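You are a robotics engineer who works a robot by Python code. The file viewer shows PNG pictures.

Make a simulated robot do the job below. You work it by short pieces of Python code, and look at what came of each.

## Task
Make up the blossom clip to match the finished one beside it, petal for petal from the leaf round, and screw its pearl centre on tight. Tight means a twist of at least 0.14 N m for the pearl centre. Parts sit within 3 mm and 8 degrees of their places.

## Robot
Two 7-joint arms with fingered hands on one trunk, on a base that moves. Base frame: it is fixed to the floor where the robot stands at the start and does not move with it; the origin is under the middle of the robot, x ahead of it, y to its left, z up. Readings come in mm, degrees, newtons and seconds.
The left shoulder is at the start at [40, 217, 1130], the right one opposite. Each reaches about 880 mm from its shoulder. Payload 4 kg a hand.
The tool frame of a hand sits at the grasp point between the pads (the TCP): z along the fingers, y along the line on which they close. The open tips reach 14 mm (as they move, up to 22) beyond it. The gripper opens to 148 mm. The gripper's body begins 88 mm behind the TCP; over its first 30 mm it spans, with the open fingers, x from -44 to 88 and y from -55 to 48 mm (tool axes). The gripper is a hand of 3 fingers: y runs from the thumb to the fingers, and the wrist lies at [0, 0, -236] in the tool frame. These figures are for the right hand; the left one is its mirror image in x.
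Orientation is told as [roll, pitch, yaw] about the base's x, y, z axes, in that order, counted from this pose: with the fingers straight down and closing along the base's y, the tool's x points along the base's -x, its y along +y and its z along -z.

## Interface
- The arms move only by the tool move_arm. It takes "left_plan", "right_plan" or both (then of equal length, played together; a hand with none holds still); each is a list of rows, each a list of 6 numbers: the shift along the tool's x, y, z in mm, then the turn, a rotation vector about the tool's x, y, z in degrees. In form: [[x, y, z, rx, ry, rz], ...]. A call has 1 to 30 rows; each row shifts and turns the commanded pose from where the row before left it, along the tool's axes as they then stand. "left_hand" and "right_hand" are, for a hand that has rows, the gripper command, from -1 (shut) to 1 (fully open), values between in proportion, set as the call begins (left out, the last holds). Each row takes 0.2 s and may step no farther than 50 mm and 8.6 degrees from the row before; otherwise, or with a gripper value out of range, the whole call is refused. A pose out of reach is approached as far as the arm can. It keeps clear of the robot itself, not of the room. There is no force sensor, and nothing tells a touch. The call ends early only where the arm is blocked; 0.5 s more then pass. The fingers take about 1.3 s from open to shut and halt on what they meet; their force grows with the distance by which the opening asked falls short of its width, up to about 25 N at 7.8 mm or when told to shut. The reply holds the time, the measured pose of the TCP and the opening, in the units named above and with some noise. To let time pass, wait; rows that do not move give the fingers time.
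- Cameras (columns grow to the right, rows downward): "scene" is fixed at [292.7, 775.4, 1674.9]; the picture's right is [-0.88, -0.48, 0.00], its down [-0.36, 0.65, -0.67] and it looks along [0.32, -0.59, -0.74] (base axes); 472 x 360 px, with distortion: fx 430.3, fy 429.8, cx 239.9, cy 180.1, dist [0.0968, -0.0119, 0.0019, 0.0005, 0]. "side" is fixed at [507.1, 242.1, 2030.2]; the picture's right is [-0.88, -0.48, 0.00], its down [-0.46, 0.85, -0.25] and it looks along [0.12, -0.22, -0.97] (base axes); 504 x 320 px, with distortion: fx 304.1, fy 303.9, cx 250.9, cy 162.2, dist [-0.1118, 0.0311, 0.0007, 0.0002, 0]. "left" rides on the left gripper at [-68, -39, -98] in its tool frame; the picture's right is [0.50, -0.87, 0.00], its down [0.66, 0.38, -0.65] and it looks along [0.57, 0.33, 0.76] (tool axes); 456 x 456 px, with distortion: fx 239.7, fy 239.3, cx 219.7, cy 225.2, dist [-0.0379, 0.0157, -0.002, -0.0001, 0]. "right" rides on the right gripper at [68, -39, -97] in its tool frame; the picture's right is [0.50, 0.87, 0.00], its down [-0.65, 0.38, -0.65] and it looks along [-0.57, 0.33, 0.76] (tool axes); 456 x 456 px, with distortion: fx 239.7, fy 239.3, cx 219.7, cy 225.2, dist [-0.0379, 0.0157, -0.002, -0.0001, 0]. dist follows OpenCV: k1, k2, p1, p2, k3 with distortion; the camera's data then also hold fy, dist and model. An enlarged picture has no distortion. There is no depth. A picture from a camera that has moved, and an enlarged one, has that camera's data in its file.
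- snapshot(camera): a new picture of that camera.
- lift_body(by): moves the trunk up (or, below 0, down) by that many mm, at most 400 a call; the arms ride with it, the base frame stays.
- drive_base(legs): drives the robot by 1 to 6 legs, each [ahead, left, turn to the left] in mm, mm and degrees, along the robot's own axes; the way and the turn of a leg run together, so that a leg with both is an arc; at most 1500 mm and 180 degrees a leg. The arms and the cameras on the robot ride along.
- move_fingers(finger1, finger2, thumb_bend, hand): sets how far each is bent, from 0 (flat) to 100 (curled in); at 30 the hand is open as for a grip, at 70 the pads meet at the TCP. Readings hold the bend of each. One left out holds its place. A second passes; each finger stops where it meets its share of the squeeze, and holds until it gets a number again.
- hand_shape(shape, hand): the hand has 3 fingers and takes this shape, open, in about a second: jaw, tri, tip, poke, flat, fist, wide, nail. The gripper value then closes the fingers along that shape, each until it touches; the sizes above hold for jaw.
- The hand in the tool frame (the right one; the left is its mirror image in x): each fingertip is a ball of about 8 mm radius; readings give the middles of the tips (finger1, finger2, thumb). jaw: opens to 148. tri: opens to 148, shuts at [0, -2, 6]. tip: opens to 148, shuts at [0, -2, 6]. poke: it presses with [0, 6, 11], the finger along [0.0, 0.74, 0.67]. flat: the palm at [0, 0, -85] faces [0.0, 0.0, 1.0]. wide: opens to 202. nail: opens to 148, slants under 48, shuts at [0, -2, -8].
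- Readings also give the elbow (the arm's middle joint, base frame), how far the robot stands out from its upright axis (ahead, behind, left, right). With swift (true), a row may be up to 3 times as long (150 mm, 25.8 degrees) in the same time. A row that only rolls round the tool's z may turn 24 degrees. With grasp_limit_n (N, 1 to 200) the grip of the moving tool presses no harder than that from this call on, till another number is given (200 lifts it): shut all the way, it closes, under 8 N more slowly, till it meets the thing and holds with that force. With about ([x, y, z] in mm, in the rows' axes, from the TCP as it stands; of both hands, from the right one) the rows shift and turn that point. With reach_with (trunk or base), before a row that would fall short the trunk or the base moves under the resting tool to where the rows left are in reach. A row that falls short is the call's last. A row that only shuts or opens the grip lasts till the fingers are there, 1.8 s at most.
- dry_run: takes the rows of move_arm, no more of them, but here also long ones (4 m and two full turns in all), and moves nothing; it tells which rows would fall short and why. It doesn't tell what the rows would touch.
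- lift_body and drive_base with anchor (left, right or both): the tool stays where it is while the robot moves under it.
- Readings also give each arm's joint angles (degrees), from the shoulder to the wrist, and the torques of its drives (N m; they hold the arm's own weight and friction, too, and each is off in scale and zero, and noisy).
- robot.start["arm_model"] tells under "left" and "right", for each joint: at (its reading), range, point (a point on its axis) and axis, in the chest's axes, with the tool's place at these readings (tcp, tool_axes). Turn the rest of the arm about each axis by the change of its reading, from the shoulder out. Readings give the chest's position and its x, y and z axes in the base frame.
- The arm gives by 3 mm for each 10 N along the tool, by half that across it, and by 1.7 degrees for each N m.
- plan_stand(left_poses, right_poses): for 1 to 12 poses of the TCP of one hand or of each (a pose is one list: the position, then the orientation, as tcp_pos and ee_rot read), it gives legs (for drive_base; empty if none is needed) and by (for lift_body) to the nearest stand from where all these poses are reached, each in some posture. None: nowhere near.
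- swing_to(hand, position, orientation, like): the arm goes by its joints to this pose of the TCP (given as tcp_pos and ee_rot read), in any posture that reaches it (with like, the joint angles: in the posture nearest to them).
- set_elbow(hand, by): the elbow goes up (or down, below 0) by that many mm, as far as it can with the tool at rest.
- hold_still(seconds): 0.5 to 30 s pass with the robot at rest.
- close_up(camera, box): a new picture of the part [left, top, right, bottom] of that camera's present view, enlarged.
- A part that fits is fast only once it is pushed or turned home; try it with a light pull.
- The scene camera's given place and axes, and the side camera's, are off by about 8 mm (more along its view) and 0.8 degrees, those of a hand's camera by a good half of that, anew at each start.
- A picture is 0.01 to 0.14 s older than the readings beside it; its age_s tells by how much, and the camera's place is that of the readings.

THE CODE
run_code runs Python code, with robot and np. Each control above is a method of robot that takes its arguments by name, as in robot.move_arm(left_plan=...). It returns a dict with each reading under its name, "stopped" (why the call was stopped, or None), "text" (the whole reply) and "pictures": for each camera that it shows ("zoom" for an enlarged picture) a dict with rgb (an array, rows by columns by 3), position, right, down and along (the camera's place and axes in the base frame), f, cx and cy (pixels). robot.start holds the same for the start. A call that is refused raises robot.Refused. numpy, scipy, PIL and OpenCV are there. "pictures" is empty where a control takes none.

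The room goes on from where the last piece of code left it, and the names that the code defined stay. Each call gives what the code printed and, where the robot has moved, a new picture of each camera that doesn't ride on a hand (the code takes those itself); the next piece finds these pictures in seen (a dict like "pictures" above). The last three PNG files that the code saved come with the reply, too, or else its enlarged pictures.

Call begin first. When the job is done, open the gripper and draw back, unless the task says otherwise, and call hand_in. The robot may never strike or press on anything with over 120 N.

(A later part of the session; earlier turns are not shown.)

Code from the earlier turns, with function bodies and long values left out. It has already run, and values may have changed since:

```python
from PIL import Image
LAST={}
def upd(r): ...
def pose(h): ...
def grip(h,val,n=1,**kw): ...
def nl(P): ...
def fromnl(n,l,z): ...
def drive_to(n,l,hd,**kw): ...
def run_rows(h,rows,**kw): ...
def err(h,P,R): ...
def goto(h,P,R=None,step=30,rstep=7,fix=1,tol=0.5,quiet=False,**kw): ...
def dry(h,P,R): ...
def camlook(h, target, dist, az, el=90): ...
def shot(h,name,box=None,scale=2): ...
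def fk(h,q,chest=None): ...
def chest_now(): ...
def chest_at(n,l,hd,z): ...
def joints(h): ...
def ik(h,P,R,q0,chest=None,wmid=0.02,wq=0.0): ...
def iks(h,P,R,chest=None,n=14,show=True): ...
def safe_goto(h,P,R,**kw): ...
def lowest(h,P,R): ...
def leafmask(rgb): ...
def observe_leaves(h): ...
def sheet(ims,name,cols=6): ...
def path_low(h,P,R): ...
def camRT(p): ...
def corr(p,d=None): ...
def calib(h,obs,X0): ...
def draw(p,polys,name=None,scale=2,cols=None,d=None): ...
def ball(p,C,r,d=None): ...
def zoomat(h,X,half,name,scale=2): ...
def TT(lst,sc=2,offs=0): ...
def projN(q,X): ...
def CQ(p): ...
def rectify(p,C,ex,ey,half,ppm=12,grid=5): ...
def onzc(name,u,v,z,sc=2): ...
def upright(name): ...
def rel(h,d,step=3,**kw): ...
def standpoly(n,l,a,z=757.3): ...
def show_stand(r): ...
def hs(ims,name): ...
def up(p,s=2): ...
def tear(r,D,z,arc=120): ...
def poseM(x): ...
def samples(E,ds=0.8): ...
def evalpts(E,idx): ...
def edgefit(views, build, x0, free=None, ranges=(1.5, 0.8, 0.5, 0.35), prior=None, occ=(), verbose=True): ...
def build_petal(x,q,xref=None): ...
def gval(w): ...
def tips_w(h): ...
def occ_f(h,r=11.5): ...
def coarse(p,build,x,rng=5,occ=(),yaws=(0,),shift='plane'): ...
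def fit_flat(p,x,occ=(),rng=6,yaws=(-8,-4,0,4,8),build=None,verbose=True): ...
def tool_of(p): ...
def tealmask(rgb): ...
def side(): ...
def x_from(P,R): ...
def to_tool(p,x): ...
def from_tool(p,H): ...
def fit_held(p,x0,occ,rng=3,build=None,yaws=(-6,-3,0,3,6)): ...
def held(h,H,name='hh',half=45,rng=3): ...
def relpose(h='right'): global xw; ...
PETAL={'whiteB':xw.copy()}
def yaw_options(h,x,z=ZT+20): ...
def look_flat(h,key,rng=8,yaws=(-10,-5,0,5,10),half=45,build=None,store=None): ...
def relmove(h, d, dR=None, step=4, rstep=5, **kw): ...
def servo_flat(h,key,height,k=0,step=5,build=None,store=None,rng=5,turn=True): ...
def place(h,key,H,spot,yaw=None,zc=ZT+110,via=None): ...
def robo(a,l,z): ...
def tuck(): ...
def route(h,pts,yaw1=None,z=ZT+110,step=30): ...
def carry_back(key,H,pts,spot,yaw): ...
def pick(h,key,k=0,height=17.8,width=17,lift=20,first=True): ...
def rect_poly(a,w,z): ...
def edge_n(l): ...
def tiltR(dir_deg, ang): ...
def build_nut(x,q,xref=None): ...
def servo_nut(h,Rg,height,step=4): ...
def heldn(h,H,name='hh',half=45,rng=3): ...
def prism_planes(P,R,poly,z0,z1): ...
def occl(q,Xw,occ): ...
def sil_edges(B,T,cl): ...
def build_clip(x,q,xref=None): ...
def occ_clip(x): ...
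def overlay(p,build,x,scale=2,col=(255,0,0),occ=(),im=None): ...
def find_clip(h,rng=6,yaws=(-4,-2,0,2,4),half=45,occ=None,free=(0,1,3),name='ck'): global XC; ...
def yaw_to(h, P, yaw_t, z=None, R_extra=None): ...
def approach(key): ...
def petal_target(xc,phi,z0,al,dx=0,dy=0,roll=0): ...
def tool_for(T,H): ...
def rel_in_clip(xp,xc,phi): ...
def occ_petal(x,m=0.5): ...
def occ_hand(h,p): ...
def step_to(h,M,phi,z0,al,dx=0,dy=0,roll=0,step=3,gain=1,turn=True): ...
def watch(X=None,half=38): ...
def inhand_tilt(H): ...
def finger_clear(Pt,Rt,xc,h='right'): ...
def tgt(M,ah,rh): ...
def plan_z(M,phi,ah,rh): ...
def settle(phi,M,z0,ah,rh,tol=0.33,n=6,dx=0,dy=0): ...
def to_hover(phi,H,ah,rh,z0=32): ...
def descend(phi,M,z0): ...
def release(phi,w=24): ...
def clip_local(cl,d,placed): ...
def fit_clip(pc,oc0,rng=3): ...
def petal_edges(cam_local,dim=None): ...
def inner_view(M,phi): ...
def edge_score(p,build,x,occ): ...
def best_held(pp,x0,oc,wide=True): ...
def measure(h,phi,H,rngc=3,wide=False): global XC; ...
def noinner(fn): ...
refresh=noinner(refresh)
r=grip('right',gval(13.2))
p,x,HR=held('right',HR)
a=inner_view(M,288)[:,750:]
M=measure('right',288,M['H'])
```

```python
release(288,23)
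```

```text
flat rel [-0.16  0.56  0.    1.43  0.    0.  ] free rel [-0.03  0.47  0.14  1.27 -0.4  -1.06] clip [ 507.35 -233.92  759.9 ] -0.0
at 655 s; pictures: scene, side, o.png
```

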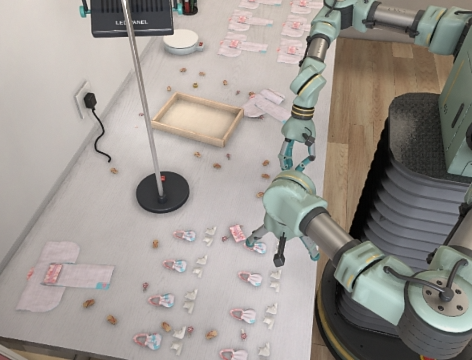

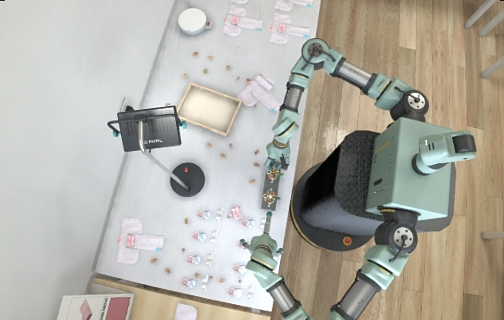

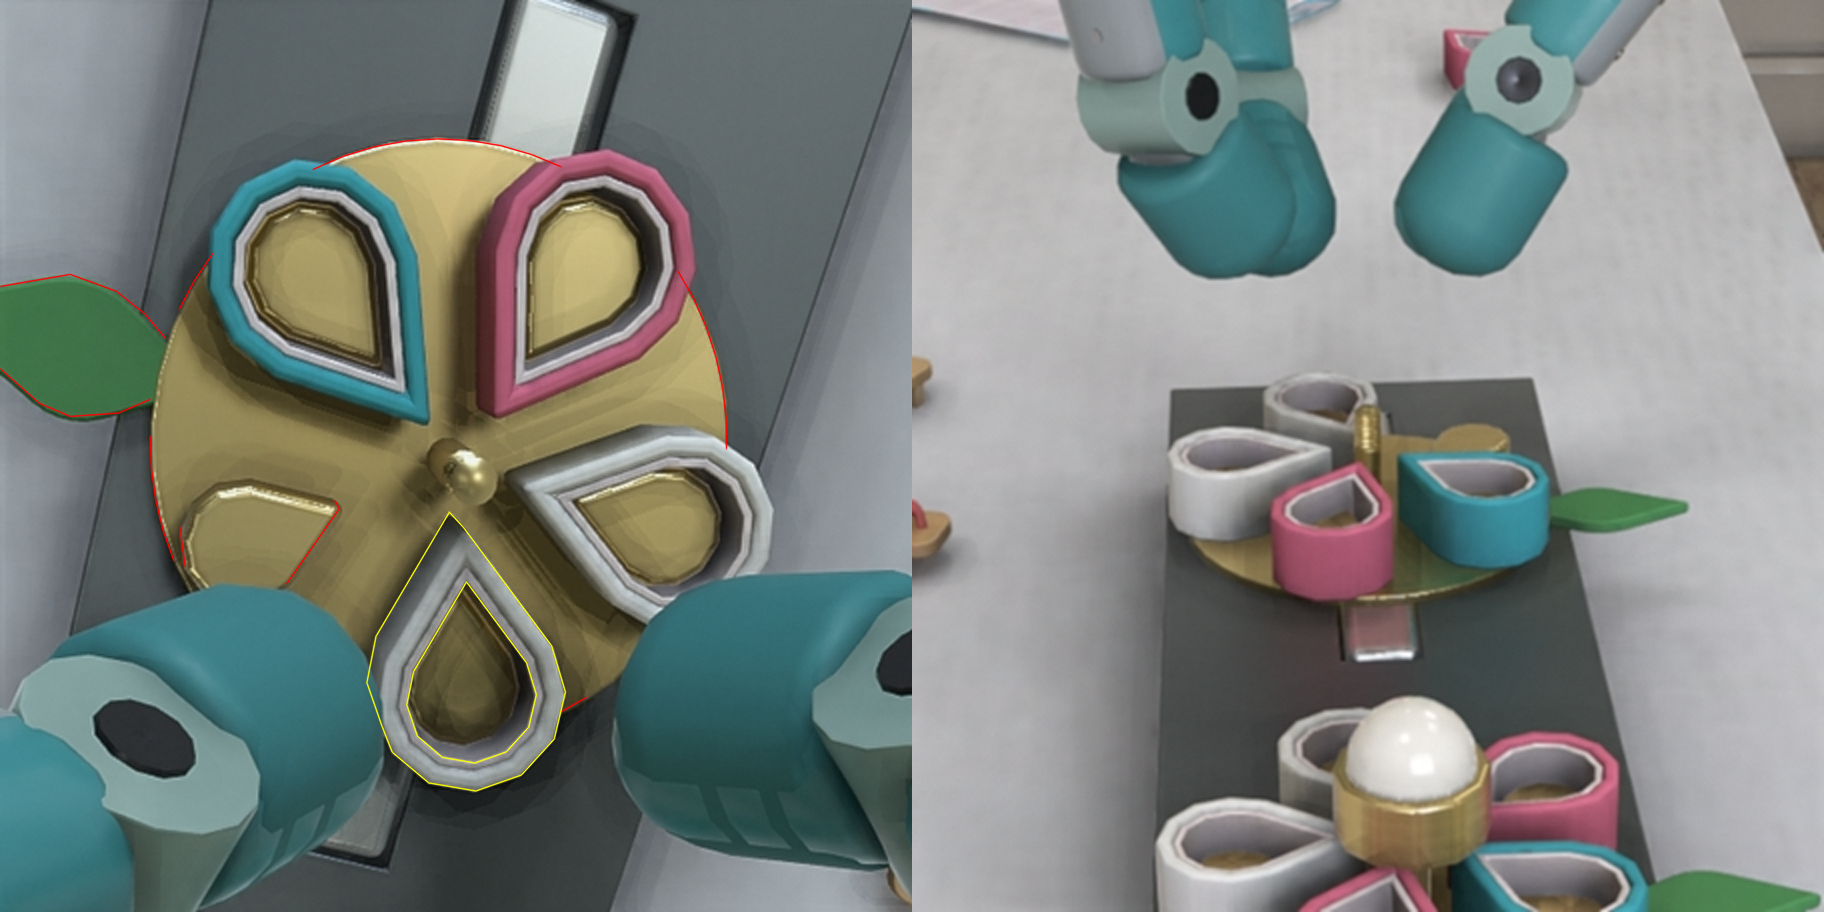

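```python
refresh('right')
rel('right',[0,0,45],15); grip('right',gval(33))
approach('pinkB')
servo_flat('right','pinkB',36,step=10); servo_flat('right','pinkB',25)
def zfit_height(key):
    p,x=look_flat('right',key,3,(0,)); xz=edgefit([p],build_petal,x,free=[0,1,2,3],ranges=(.4,.3),occ=occ_f('right'),verbose=False); return p,xz,tool_of(p)[0]-xz[:3]
for i in range(3):
    p,xz,d=zfit_height('pinkB'); print(d)
    if abs(d[2]-20.5)<0.35 and i: break
    rel('right',np.array([0,0,20.5])-d,2)
else: p,xz,d=zfit_height('pinkB'); print(d)
r=grip('right',gval(15),grasp_limit_n=4); print(r['right_gripper_width'],r['right_fingertips'])
HR=(np.array([1,0.5,19.5]),to_tool(p,xz)[1]); p,x,HR=held('right',HR); ims=[overlay(p,build_petal,x,1)]
rel('right',[0,0,10],4); p,x,HR=held('right',HR); ims.append(overlay(p,build_petal,x,1)); print(LAST['right_fingertips'],inhand_tilt(HR))
upd(robot.hold_still(seconds=4)); p,x,HR=held('right',HR); ims.append(overlay(p,build_petal,x,1)); print(LAST['right_fingertips'],inhand_tilt(HR))
hs(ims,'o.png')
```

```text
144 [-0.26 -0.06  0.59]
    72 [0.33 0.17 0.5 ]
    0 [0.44 0.51 0.55]
    288 [-0.21  0.6   1.39]
  clip [ 507.36 -234.01  759.71] -0.0 dz [-0.47 -0.81 -0.54 -0.03]
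right at nl [ 490.49 -377.11  842.3 ] err [ 0.49 -1.29  1.75] 0.39
right at nl [ 466.81 -495.46  839.7 ] err [ 1.69  0.61 -1.7 ] 0.45
right at nl [ 470.08 -497.59  796.5 ] err [-2.11  1.51 -0.5 ] 0.59
fit [ 607.68 -310.02  738.    148.91    0.      0.  ] n [(154, 154)] med 0.032
[  83.8   51.8 -100.   119.6 -129.7   95.    27.5]
fit [ 607.68 -310.02  738.    148.93    0.      0.  ] n [(154, 154)] med 0.032
  servo d [ -2.28  -0.7  -22.36] zfit 738.8 turn [ 0.42 -0.03 -0.14]
fit [ 608.81 -310.45  738.    148.95    0.      0.  ] n [(148, 148)] med 0.029
  servo d [-0.34 -0.65 -9.51] zfit 738.3 turn [-0.24  0.05  0.01]
fit [ 607.84 -309.29  738.    149.21    0.      0.  ] n [(148, 148)] med 0.038
[ 0.29  0.52 24.93]
fit [ 608.45 -310.14  738.    149.22    0.      0.  ] n [(148, 148)] med 0.034
[-1.01  0.11 20.4 ]
18.2 [[13.7, 7.5, 4.2], [-12.0, 7.4, 4.8], [0.1, -15.4, 4.7]]
fit [ 608.61 -312.59  739.26  155.53   -1.68    0.47] n [(103, 151)] med 0.019
  in tool [ 2.45  0.67 20.06] yaw 143.4 up [ 0.01  0.02 -1.  ]
fit [ 609.19 -314.18  746.87  158.31    1.07   -0.07] n [(92, 151)] med 0.027
  in tool [ 3.    0.67 20.53] yaw 140.6 up [-0.01 -0.02 -1.  ]
[[14.0, 7.2, 4.3], [-10.7, 6.7, 4.7], [-0.1, -13.5, 5.5]] [ 1.22 -0.09]
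fit [ 613.52 -317.23  749.13  157.94    3.97    1.03] n [(86, 151)] med 0.015
  in tool [ 7.84 -1.62 18.26] yaw 140.9 up [-0.06 -0.04 -1.  ]
[[13.0, 7.3, 5.9], [-12.9, 7.7, 5.2], [-0.4, -14.5, 5.9]] [4.1  1.01]
at 673 s; pictures: scene, side, o.png
```

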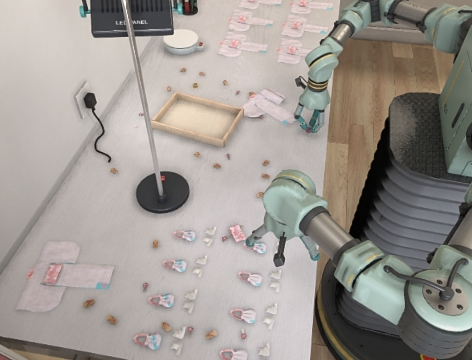

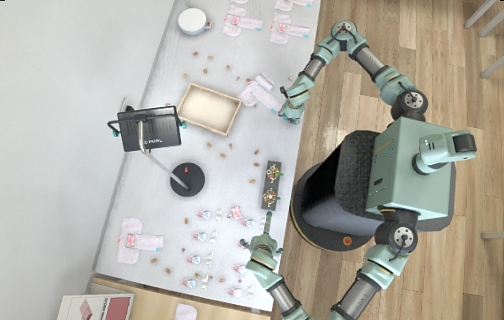

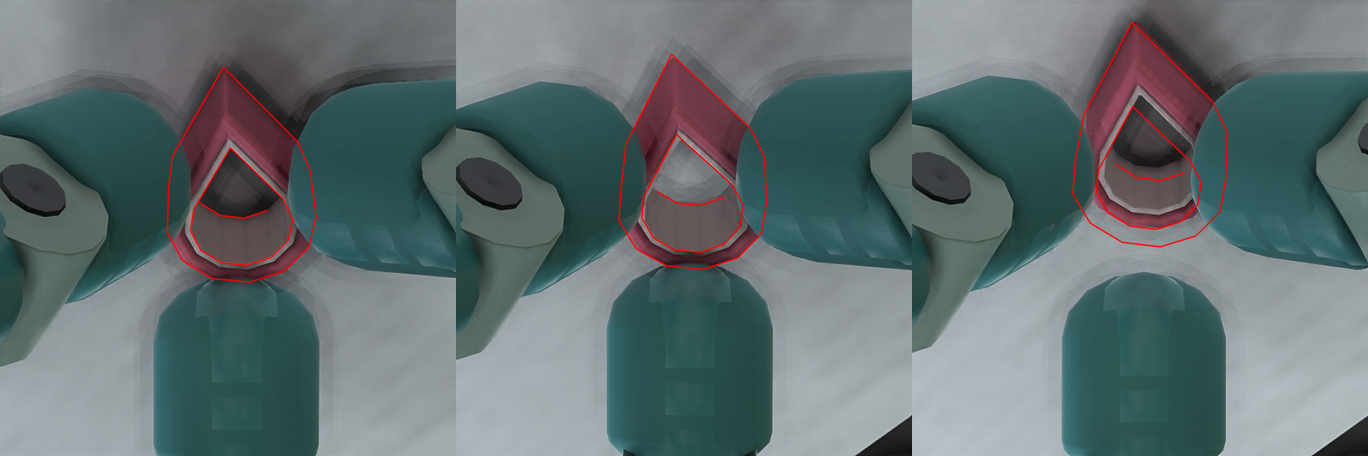

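```python
def pick_high(key,hgt,w):
    servo_flat('right',key,26,rng=7); servo_flat('right',key,24)
    for i in range(4):
        p,xz,d=zfit_height(key); print(d)
        if abs(d[2]-hgt)<0.35 and np.hypot(*(d[:2]-OFFW()))<0.8: break
        rel('right',np.r_[OFFW(),hgt]-d,2)
    else: p,xz,d=zfit_height(key); print(d)
    r=grip('right',gval(w),grasp_limit_n=4); print(r['right_gripper_width'],r['right_fingertips'])
    H=(np.array([1,0.5,hgt-1]),to_tool(p,xz)[1]); p,x,H=held('right',H); ims=[overlay(p,build_petal,x,1)]
    rel('right',[0,0,6],3); p,x,H=held('right',H); ims.append(overlay(p,build_petal,x,1)); print(LAST['right_fingertips'],inhand_tilt(H))
    upd(robot.hold_still(seconds=4)); p,x,H=held('right',H); ims.append(overlay(p,build_petal,x,1)); print(LAST['right_fingertips'],inhand_tilt(H))
    hs(ims,'o.png'); return H
def OFFW(): return -(pose('right')[1]@np.array([1.0,0.3,0]))[:2]
grip('right',gval(33)); PETAL['pinkB'][3]=156
HR=pick_high('pinkB',19.2,16.5)
```

```text
fit [ 608.95 -314.24  738.    156.96    0.      0.  ] n [(151, 151)] med 0.02
  servo d [ 0.67 -3.06 -3.38] zfit 738.0 turn [-0.13  0.06  8.03]
fit [ 608.53 -313.43  738.    157.42    0.      0.  ] n [(148, 148)] med 0.042
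  servo d [ 0.58 -0.07 -2.76] zfit 738.9 turn [ 0.36 -0.17  0.5 ]
fit [ 608.52 -312.88  738.    157.41    0.      0.  ] n [(148, 148)] med 0.042
[-0.33 -0.49 24.3 ]
fit [ 609.57 -313.3   738.    157.1     0.      0.  ] n [(148, 148)] med 0.023
[ 0.    1.4  18.43]
fit [ 609.53 -313.35  738.    157.08    0.      0.  ] n [(148, 148)] med 0.029
[ 0.16  1.45 18.24]
fit [ 608.7  -314.3   738.    157.24    0.      0.  ] n [(148, 148)] med 0.032
[-0.85  1.1  19.96]
fit [ 609.39 -313.35  738.    157.06    0.      0.  ] n [(148, 148)] med 0.029
[-0.47  0.27 19.09]
19.6 [[12.8, 7.7, 4.7], [-12.6, 8.4, 4.6], [0.7, -15.4, 5.3]]
fit [ 609.94 -313.83  738.71  156.45   -0.27   -0.32] n [(103, 148)] med 0.016
  in tool [ 1.24 -0.08 19.3 ] yaw 150.8 up [ 0. -0. -1.]
fit [ 608.76 -314.83  745.36  155.75    0.94   -0.93] n [(95, 148)] med 0.019
  in tool [ 1.21  0.14 19.34] yaw 151.6 up [ 0.   -0.03 -1.  ]
[[12.8, 7.7, 4.7], [-11.7, 5.9, 4.3], [0.4, -14.2, 4.8]] [ 1.19 -0.85]
fit [ 609.06 -314.75  745.03  157.08    1.03    0.87] n [(102, 148)] med 0.023
  in tool [ 1.53 -0.13 19.67] yaw 150.3 up [-0.03 -0.01 -1.  ]
[[13.1, 6.4, 5.6], [-12.8, 6.6, 4.7], [0.3, -16.2, 5.4]] [1.29 0.95]
at 684 s; pictures: scene, side, o.png
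```

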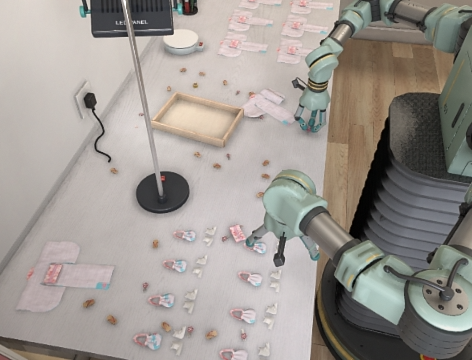

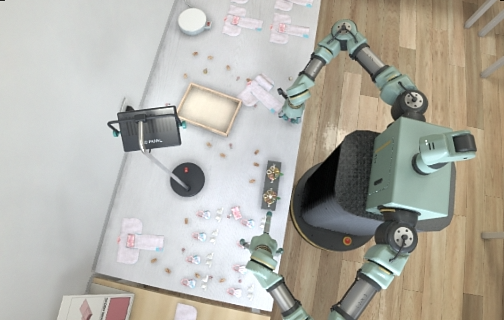

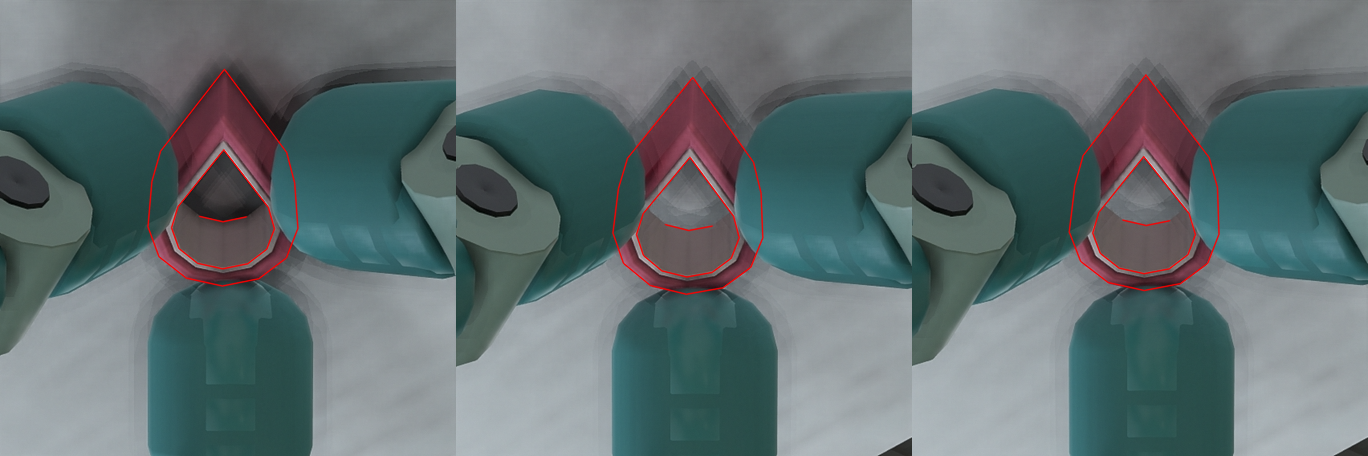

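```python
rel('right',[0,0,-5.5],3); grip('right',gval(33)); rel('right',[0,0,5],3)
HR=pick_high('pinkB',18.4,16.5)
```

```text
fit [ 610.22 -314.6   738.    155.65    0.      0.  ] n [(148, 148)] med 0.032
  servo d [ 1.68 -0.22  0.83] zfit 738.6 turn [-0.24  0.09 -1.78]
fit [ 610.66 -314.24  738.    155.22    0.      0.  ] n [(147, 148)] med 0.032
  servo d [-0.75 -0.21 -1.62] zfit 737.2 turn [ 0.15  0.21 -0.23]
fit [ 610.78 -313.5   738.    155.56    0.      0.  ] n [(148, 148)] med 0.02
[ 0.12 -0.42 24.98]
fit [ 607.93 -313.02  738.    156.12    0.      0.  ] n [(148, 148)] med 0.061
[-0.94  1.65 18.99]
fit [ 609.56 -313.24  738.    155.78    0.      0.  ] n [(148, 148)] med 0.028
[-1.06  1.72 17.38]
fit [ 610.41 -313.48  738.    155.49    0.      0.  ] n [(148, 148)] med 0.03
[-0.43  0.27 17.86]
fit [ 608.92 -313.24  738.    155.76    0.      0.  ] n [(148, 148)] med 0.029
[ 0.07  1.26 18.89]
19.4 [[12.9, 7.9, 3.1], [-12.5, 8.7, 4.0], [-0.5, -15.1, 5.2]]
fit [ 609.45 -313.44  739.03  154.71    1.32   -0.27] n [(103, 148)] med 0.018
  in tool [ 1.15  0.83 18.62] yaw 150.9 up [-0.   -0.02 -1.  ]
fit [ 609.6  -313.54  745.01  154.37    2.28    1.42] n [(105, 148)] med 0.021
  in tool [ 1.38  0.84 18.91] yaw 151.1 up [-0.04 -0.02 -1.  ]
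[[12.9, 7.9, 3.1], [-12.2, 7.9, 4.9], [-0.5, -15.1, 5.2]] [2.19 1.36]
fit [ 609.69 -313.56  745.21  154.42    2.33    1.44] n [(104, 148)] med 0.018
  in tool [ 1.39  0.85 18.91] yaw 151.1 up [-0.04 -0.02 -1.  ]
[[12.9, 7.9, 3.1], [-12.2, 7.9, 4.9], [-0.5, -15.1, 5.2]] [2.22 1.38]
at 698 s; pictures: scene, side, o.png
```

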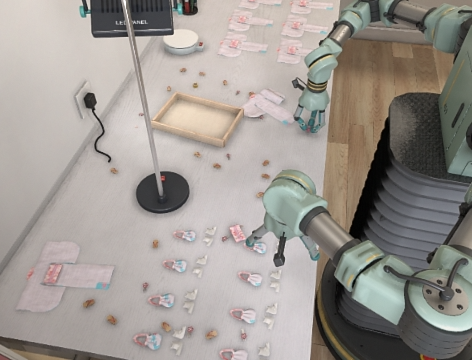

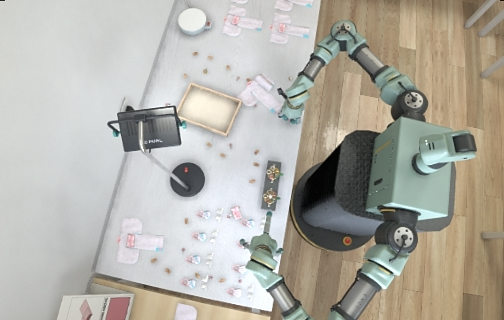

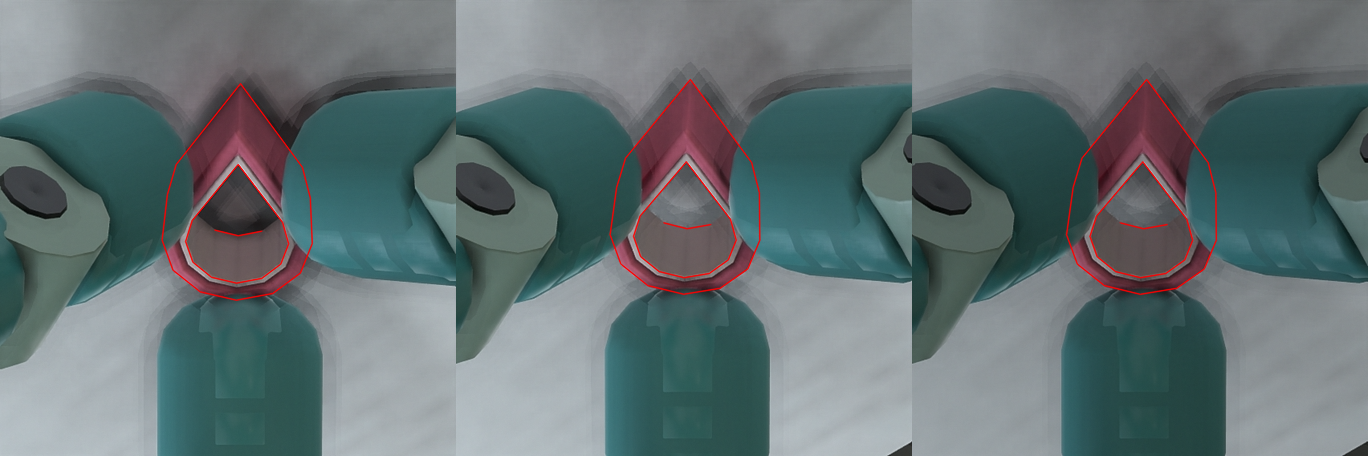

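```python
ah=20
ok=to_hover(216,HR,ah,0); print(ok)
M=measure('right',216,HR,5,wide=True)
refresh('right',occ_petal(M['xp']))
M=measure('right',216,M['H'])
plan_z(M,216,ah,0)
print(inhand_tilt(M['H']))
hs([M['im'],watch()],'o.png')
```

```text
right at nl [ 488.08 -248.26  835.5 ] err [-3.57 -2.34 -0.5 ] 0.67
True
  petal rel [ 1.18 -1.84 32.18 -0.68 -0.81 23.71] H [ 1.29  0.95 19.71] clip [ 508.45 -234.37  758.55] -0.2 w 18.0 score 3.33
    144 [-0.17  0.2   1.18]
    72 [0.25 0.21 0.63]
    0 [0.51 0.42 0.93]
    288 [-0.04  0.52  1.13]
  clip [ 508.39 -234.42  758.03] -0.1 dz [-0.92 -1.2  -2.1  -0.83]
  petal rel [ 1.18 -1.87 32.33 -0.78 -0.9  23.74] H [ 1.15  1.02 19.98] clip [ 508.42 -234.4   758.09] -0.2 w 18.0 score 3.35
  z0 3 petal tilt 24.0 -0.2 finger clearances [-1.9  0.8 -1.7]
  z0 4 petal tilt 24.0 -0.2 finger clearances [-1.   1.8 -0.8]
  z0 5 petal tilt 24.0 -0.2 finger clearances [-0.   2.8  0.2]
  z0 6 petal tilt 24.0 -0.2 finger clearances [0.9 3.8 1.2]
[-0.22  3.97]
at 704 s; pictures: scene, side, o.png
```

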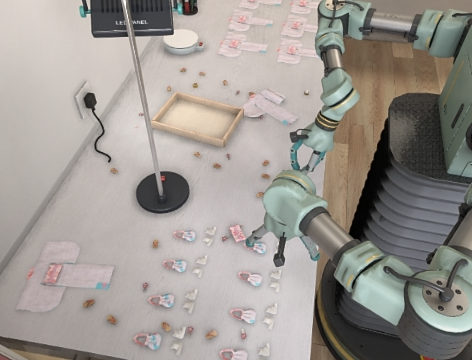

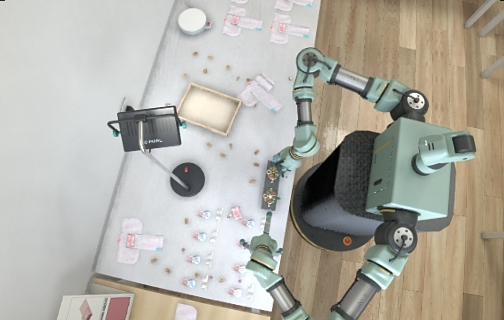

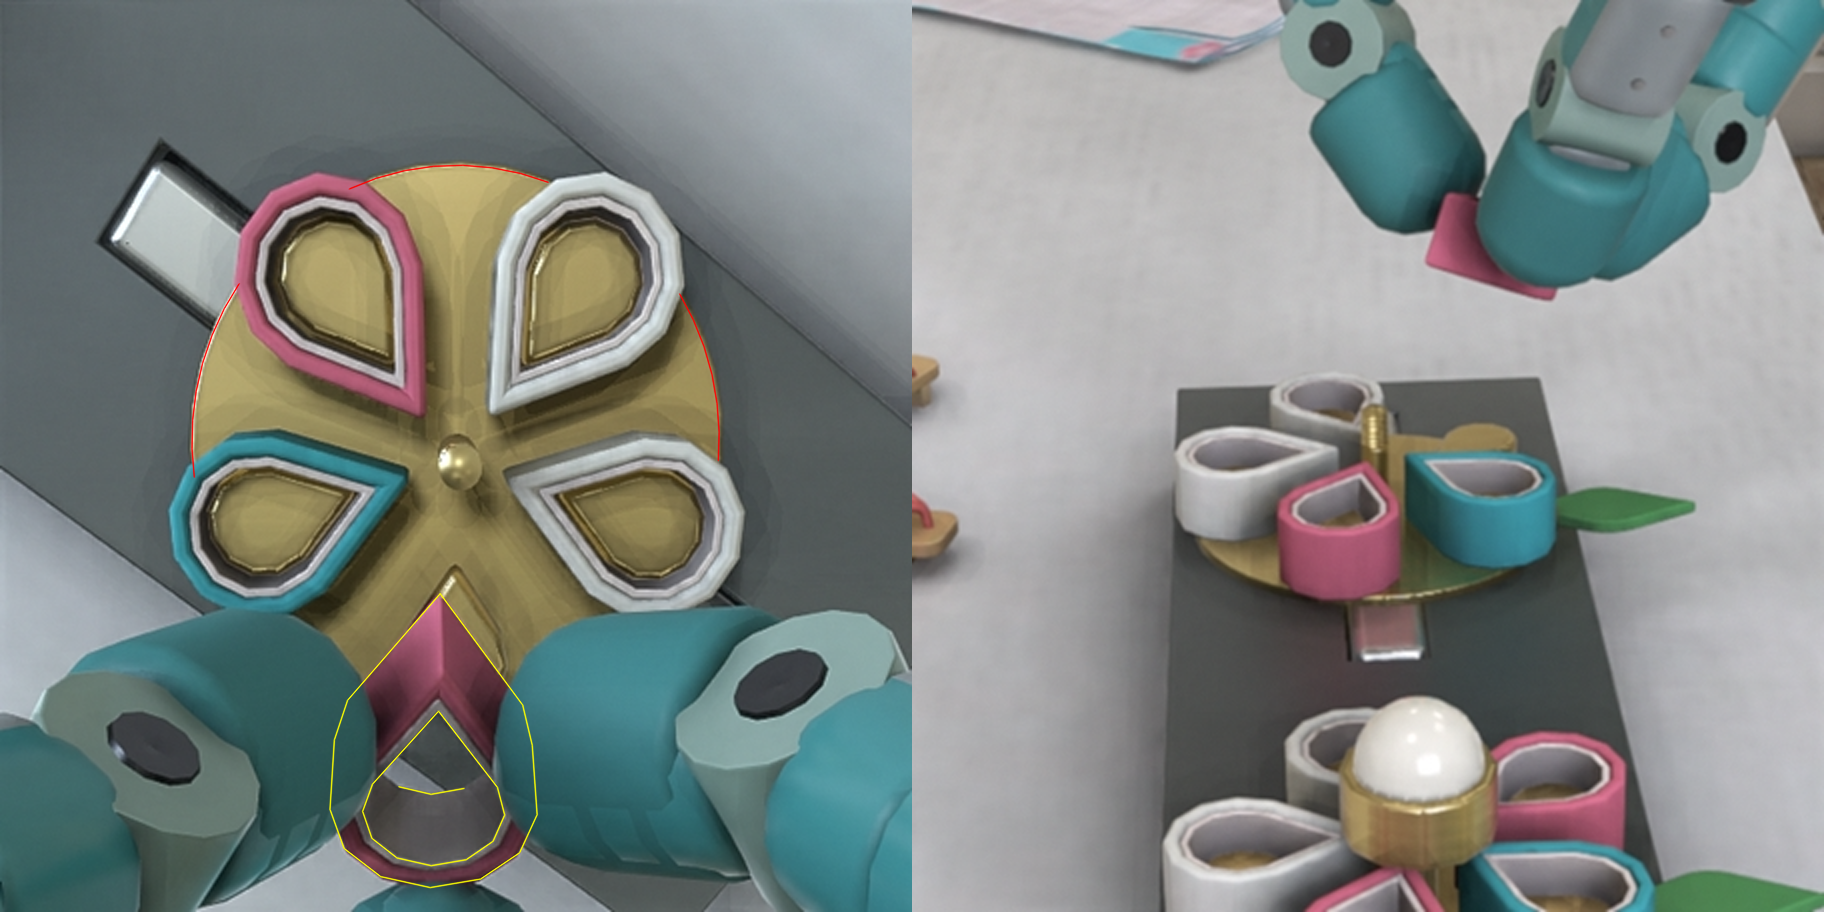

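```python
ah=17
M=settle(216,M,16,ah,0,n=1,dx=.2)
M=settle(216,M,10,ah,0,n=1,dx=.2)
plan_z(M,216,ah,0); print(inhand_tilt(M['H']))
hs([inner_view(M,216),watch()],'o.png')
```

```text
petal rel [ 1.48 -0.23 15.32  0.74  0.3  21.41] H [ 0.99  1.15 20.37] clip [ 510.   -234.89  757.69] -0.3 w 18.0 score 3.1
  petal rel [-0.06  0.47 10.78  1.38  0.08 20.8 ] H [ 1.22  0.95 20.08] clip [ 509.56 -236.04  757.4 ] -0.4 w 18.2 score 3.11
  z0 3 petal tilt 20.9 -0.7 finger clearances [-2.2  2.  -2. ]
  z0 4 petal tilt 20.9 -0.7 finger clearances [-1.3  3.  -1. ]
  z0 5 petal tilt 20.9 -0.7 finger clearances [-0.4  4.  -0. ]
  z0 6 petal tilt 20.9 -0.7 finger clearances [0.6 5.  0.9]
[-0.67  3.92]
Traceback (most recent call last):
  File "code108", line 5, in <module>
    hs([inner_view(M,216),watch()],'o.png')
    ~~^^^^^^^^^^^^^^^^^^^^^^^^^^^^^^^^^^^^^
  File "code33", line 7, in hs
    def hs(ims,name): Image.fromarray(np.hstack(ims)).save(name)
                                      ~~~~~~~~~^^^^^
ValueError: all the input array dimensions except for the concatenation axis must match exactly, but along dimension 0, the array at index 0 has size 900 and the array at index 1 has size 912
at 706 s; pictures: scene, side, 1543_zoom.png, 1545_zoom.png, 1547_zoom.png
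```

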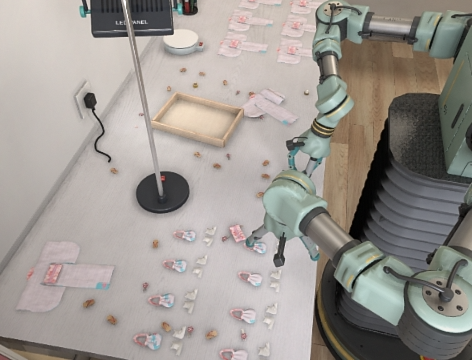

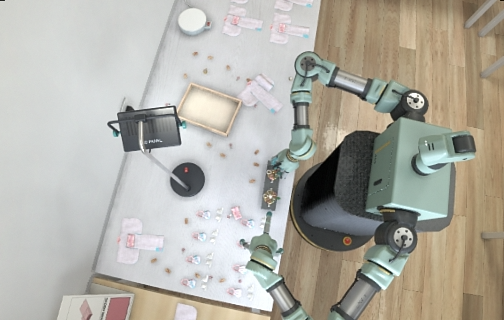

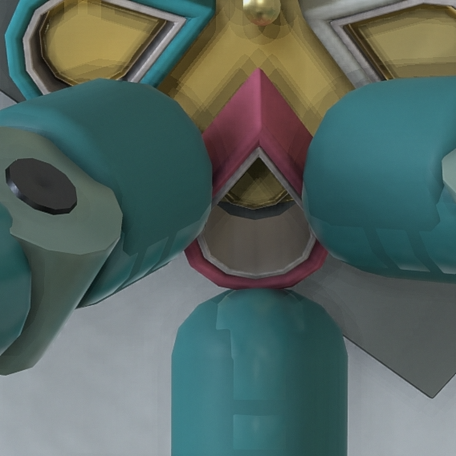

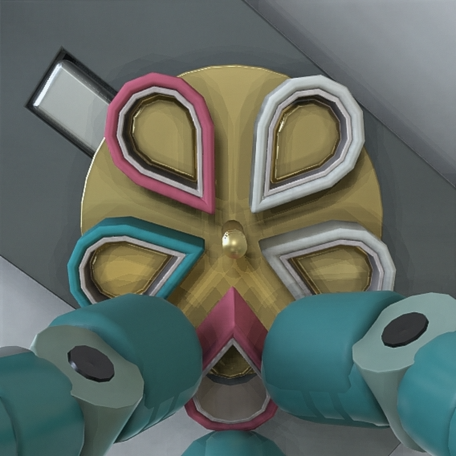

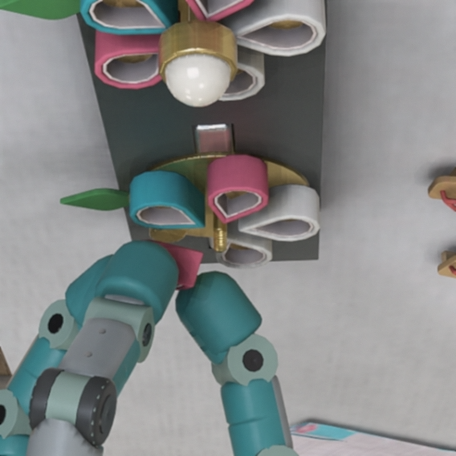

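```python
step_to('right',M,216,5.3,0,dx=.15,step=1.2,turn=False)
M=measure('right',216,M['H'])
Image.fromarray(inner_view(M,216)).save('o.png'); Image.fromarray(watch()).save('w.png')
```

```text
petal rel [ 0.18  0.07  5.49  1.75  0.12 20.09] H [ 1.29  0.94 19.88] clip [ 509.44 -234.32  760.02] -0.4 w 17.7 score 3.33
at 708 s; pictures: scene, side, o.png, w.png
```

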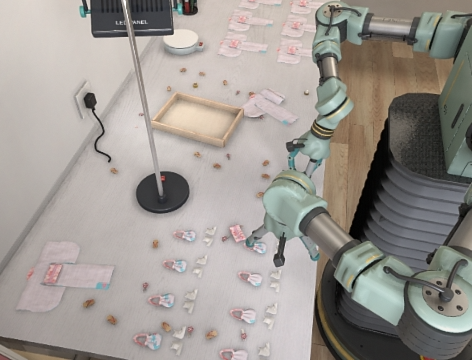

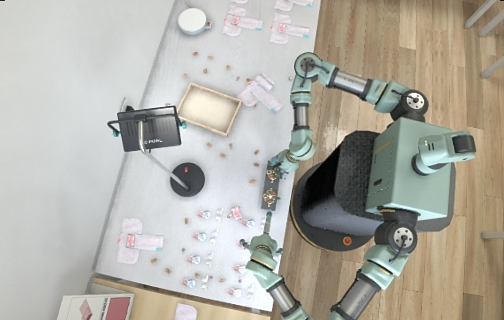

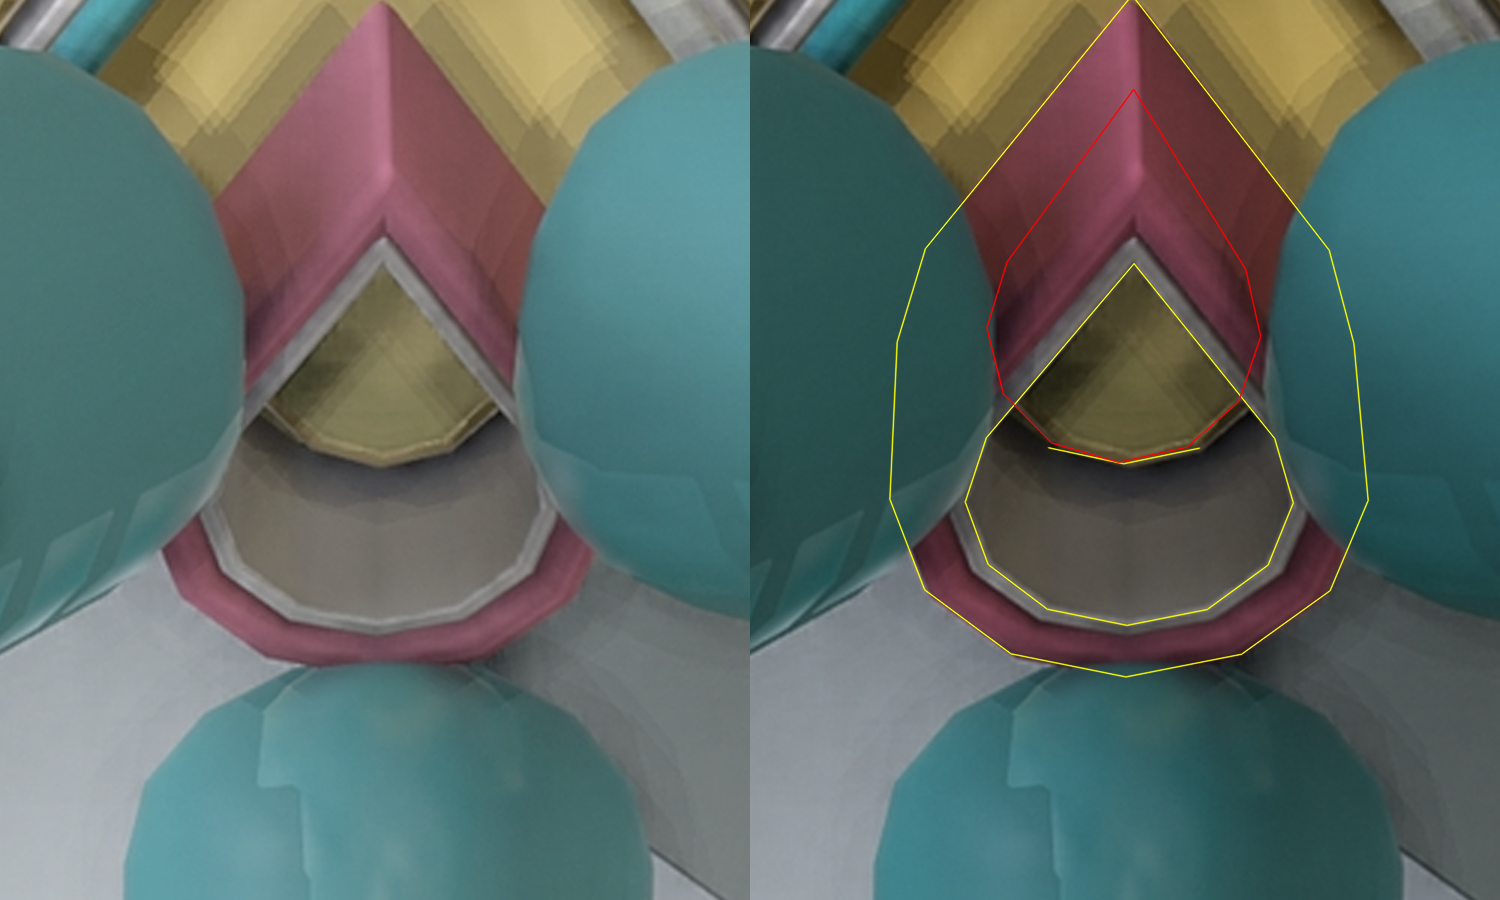

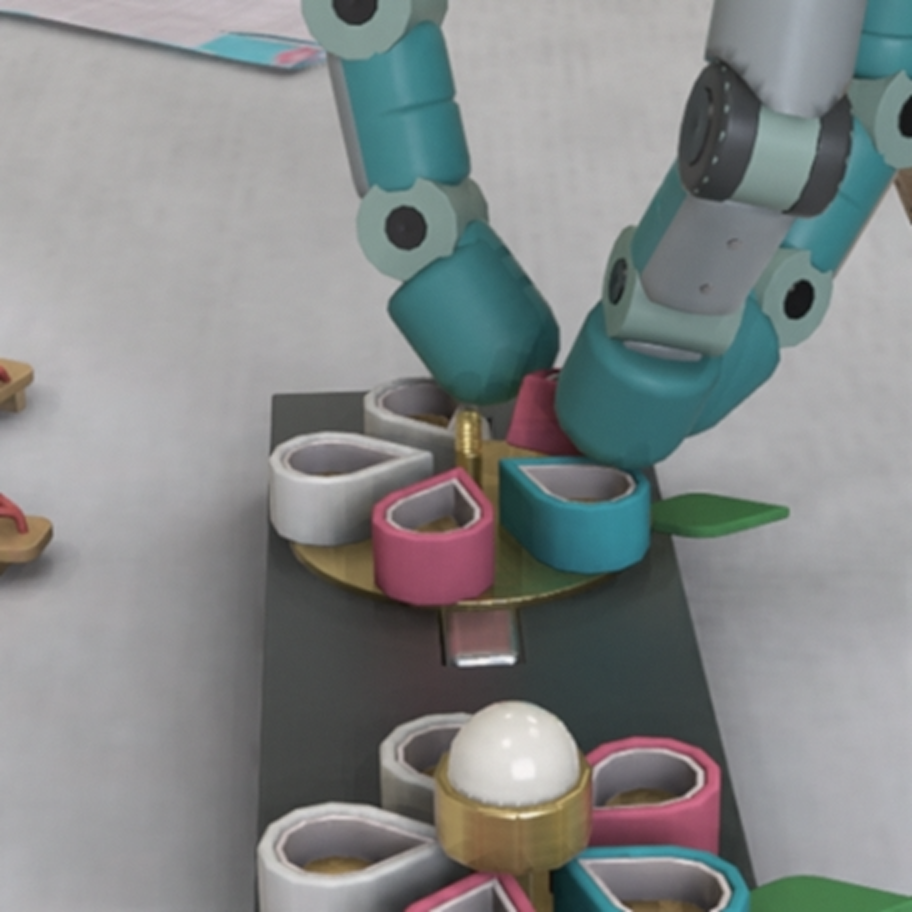

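```python
release(216,23)
```

```text
flat rel [-0.04  0.5   0.    1.63  0.    0.  ] free rel [ 0.03  0.53 -0.23  1.66  0.27 -0.06] clip [ 508.35 -234.78  759.83] -0.7
at 711 s; pictures: scene, side, o.png
```

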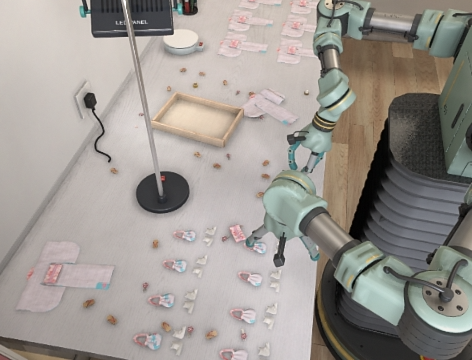

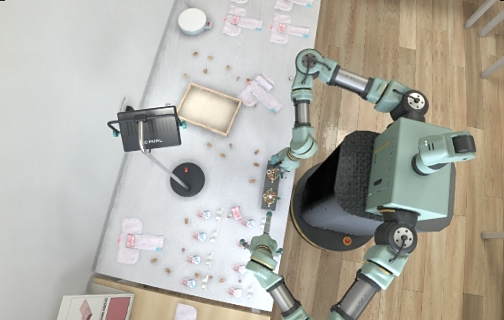

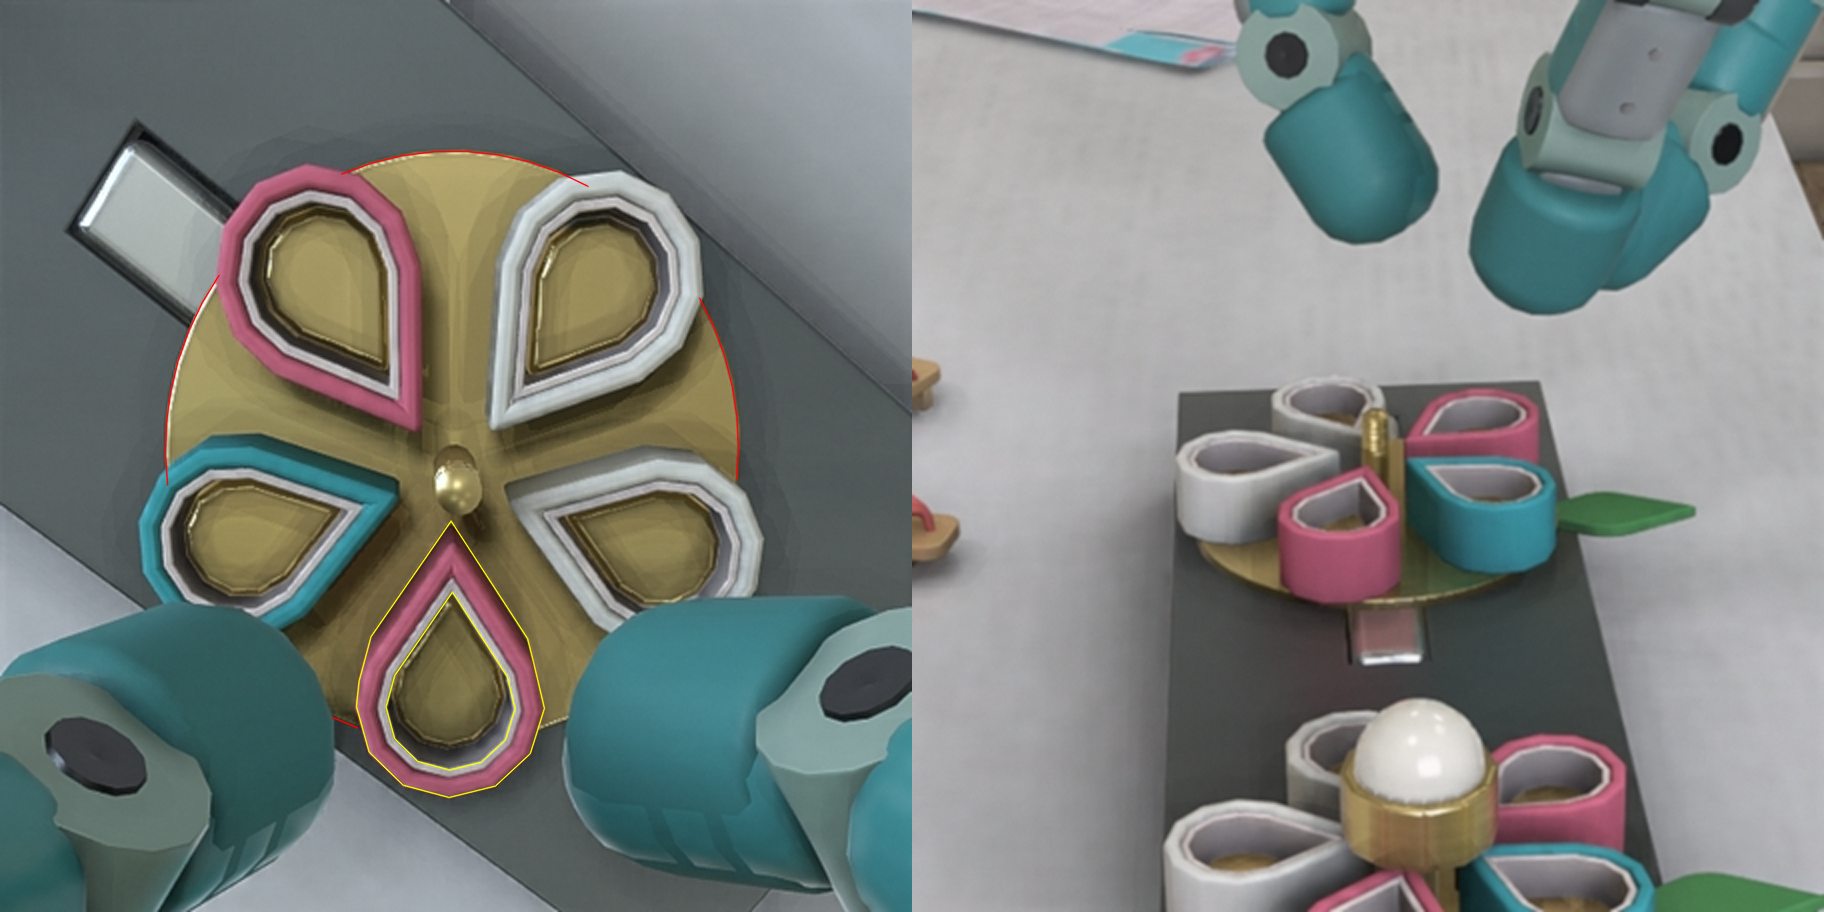

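```python
rel('right',[0,0,45],10)
p,R=pose('right')
r=upd(robot.hand_shape(shape='tri',hand='right'))
pic=zoomat('right',fromnl(508,-182,765),110,'both',0)
Image.fromarray(up(pic,3)).save('o.png'); print(nl(pose('right')[0]),joints('right'))
```

```text
[ 485.27 -249.59  854.4 ] [  94.    19.2 -103.4  123.9 -134.8   85.   -17.6]
at 714 s; pictures: scene, side, o.png
```

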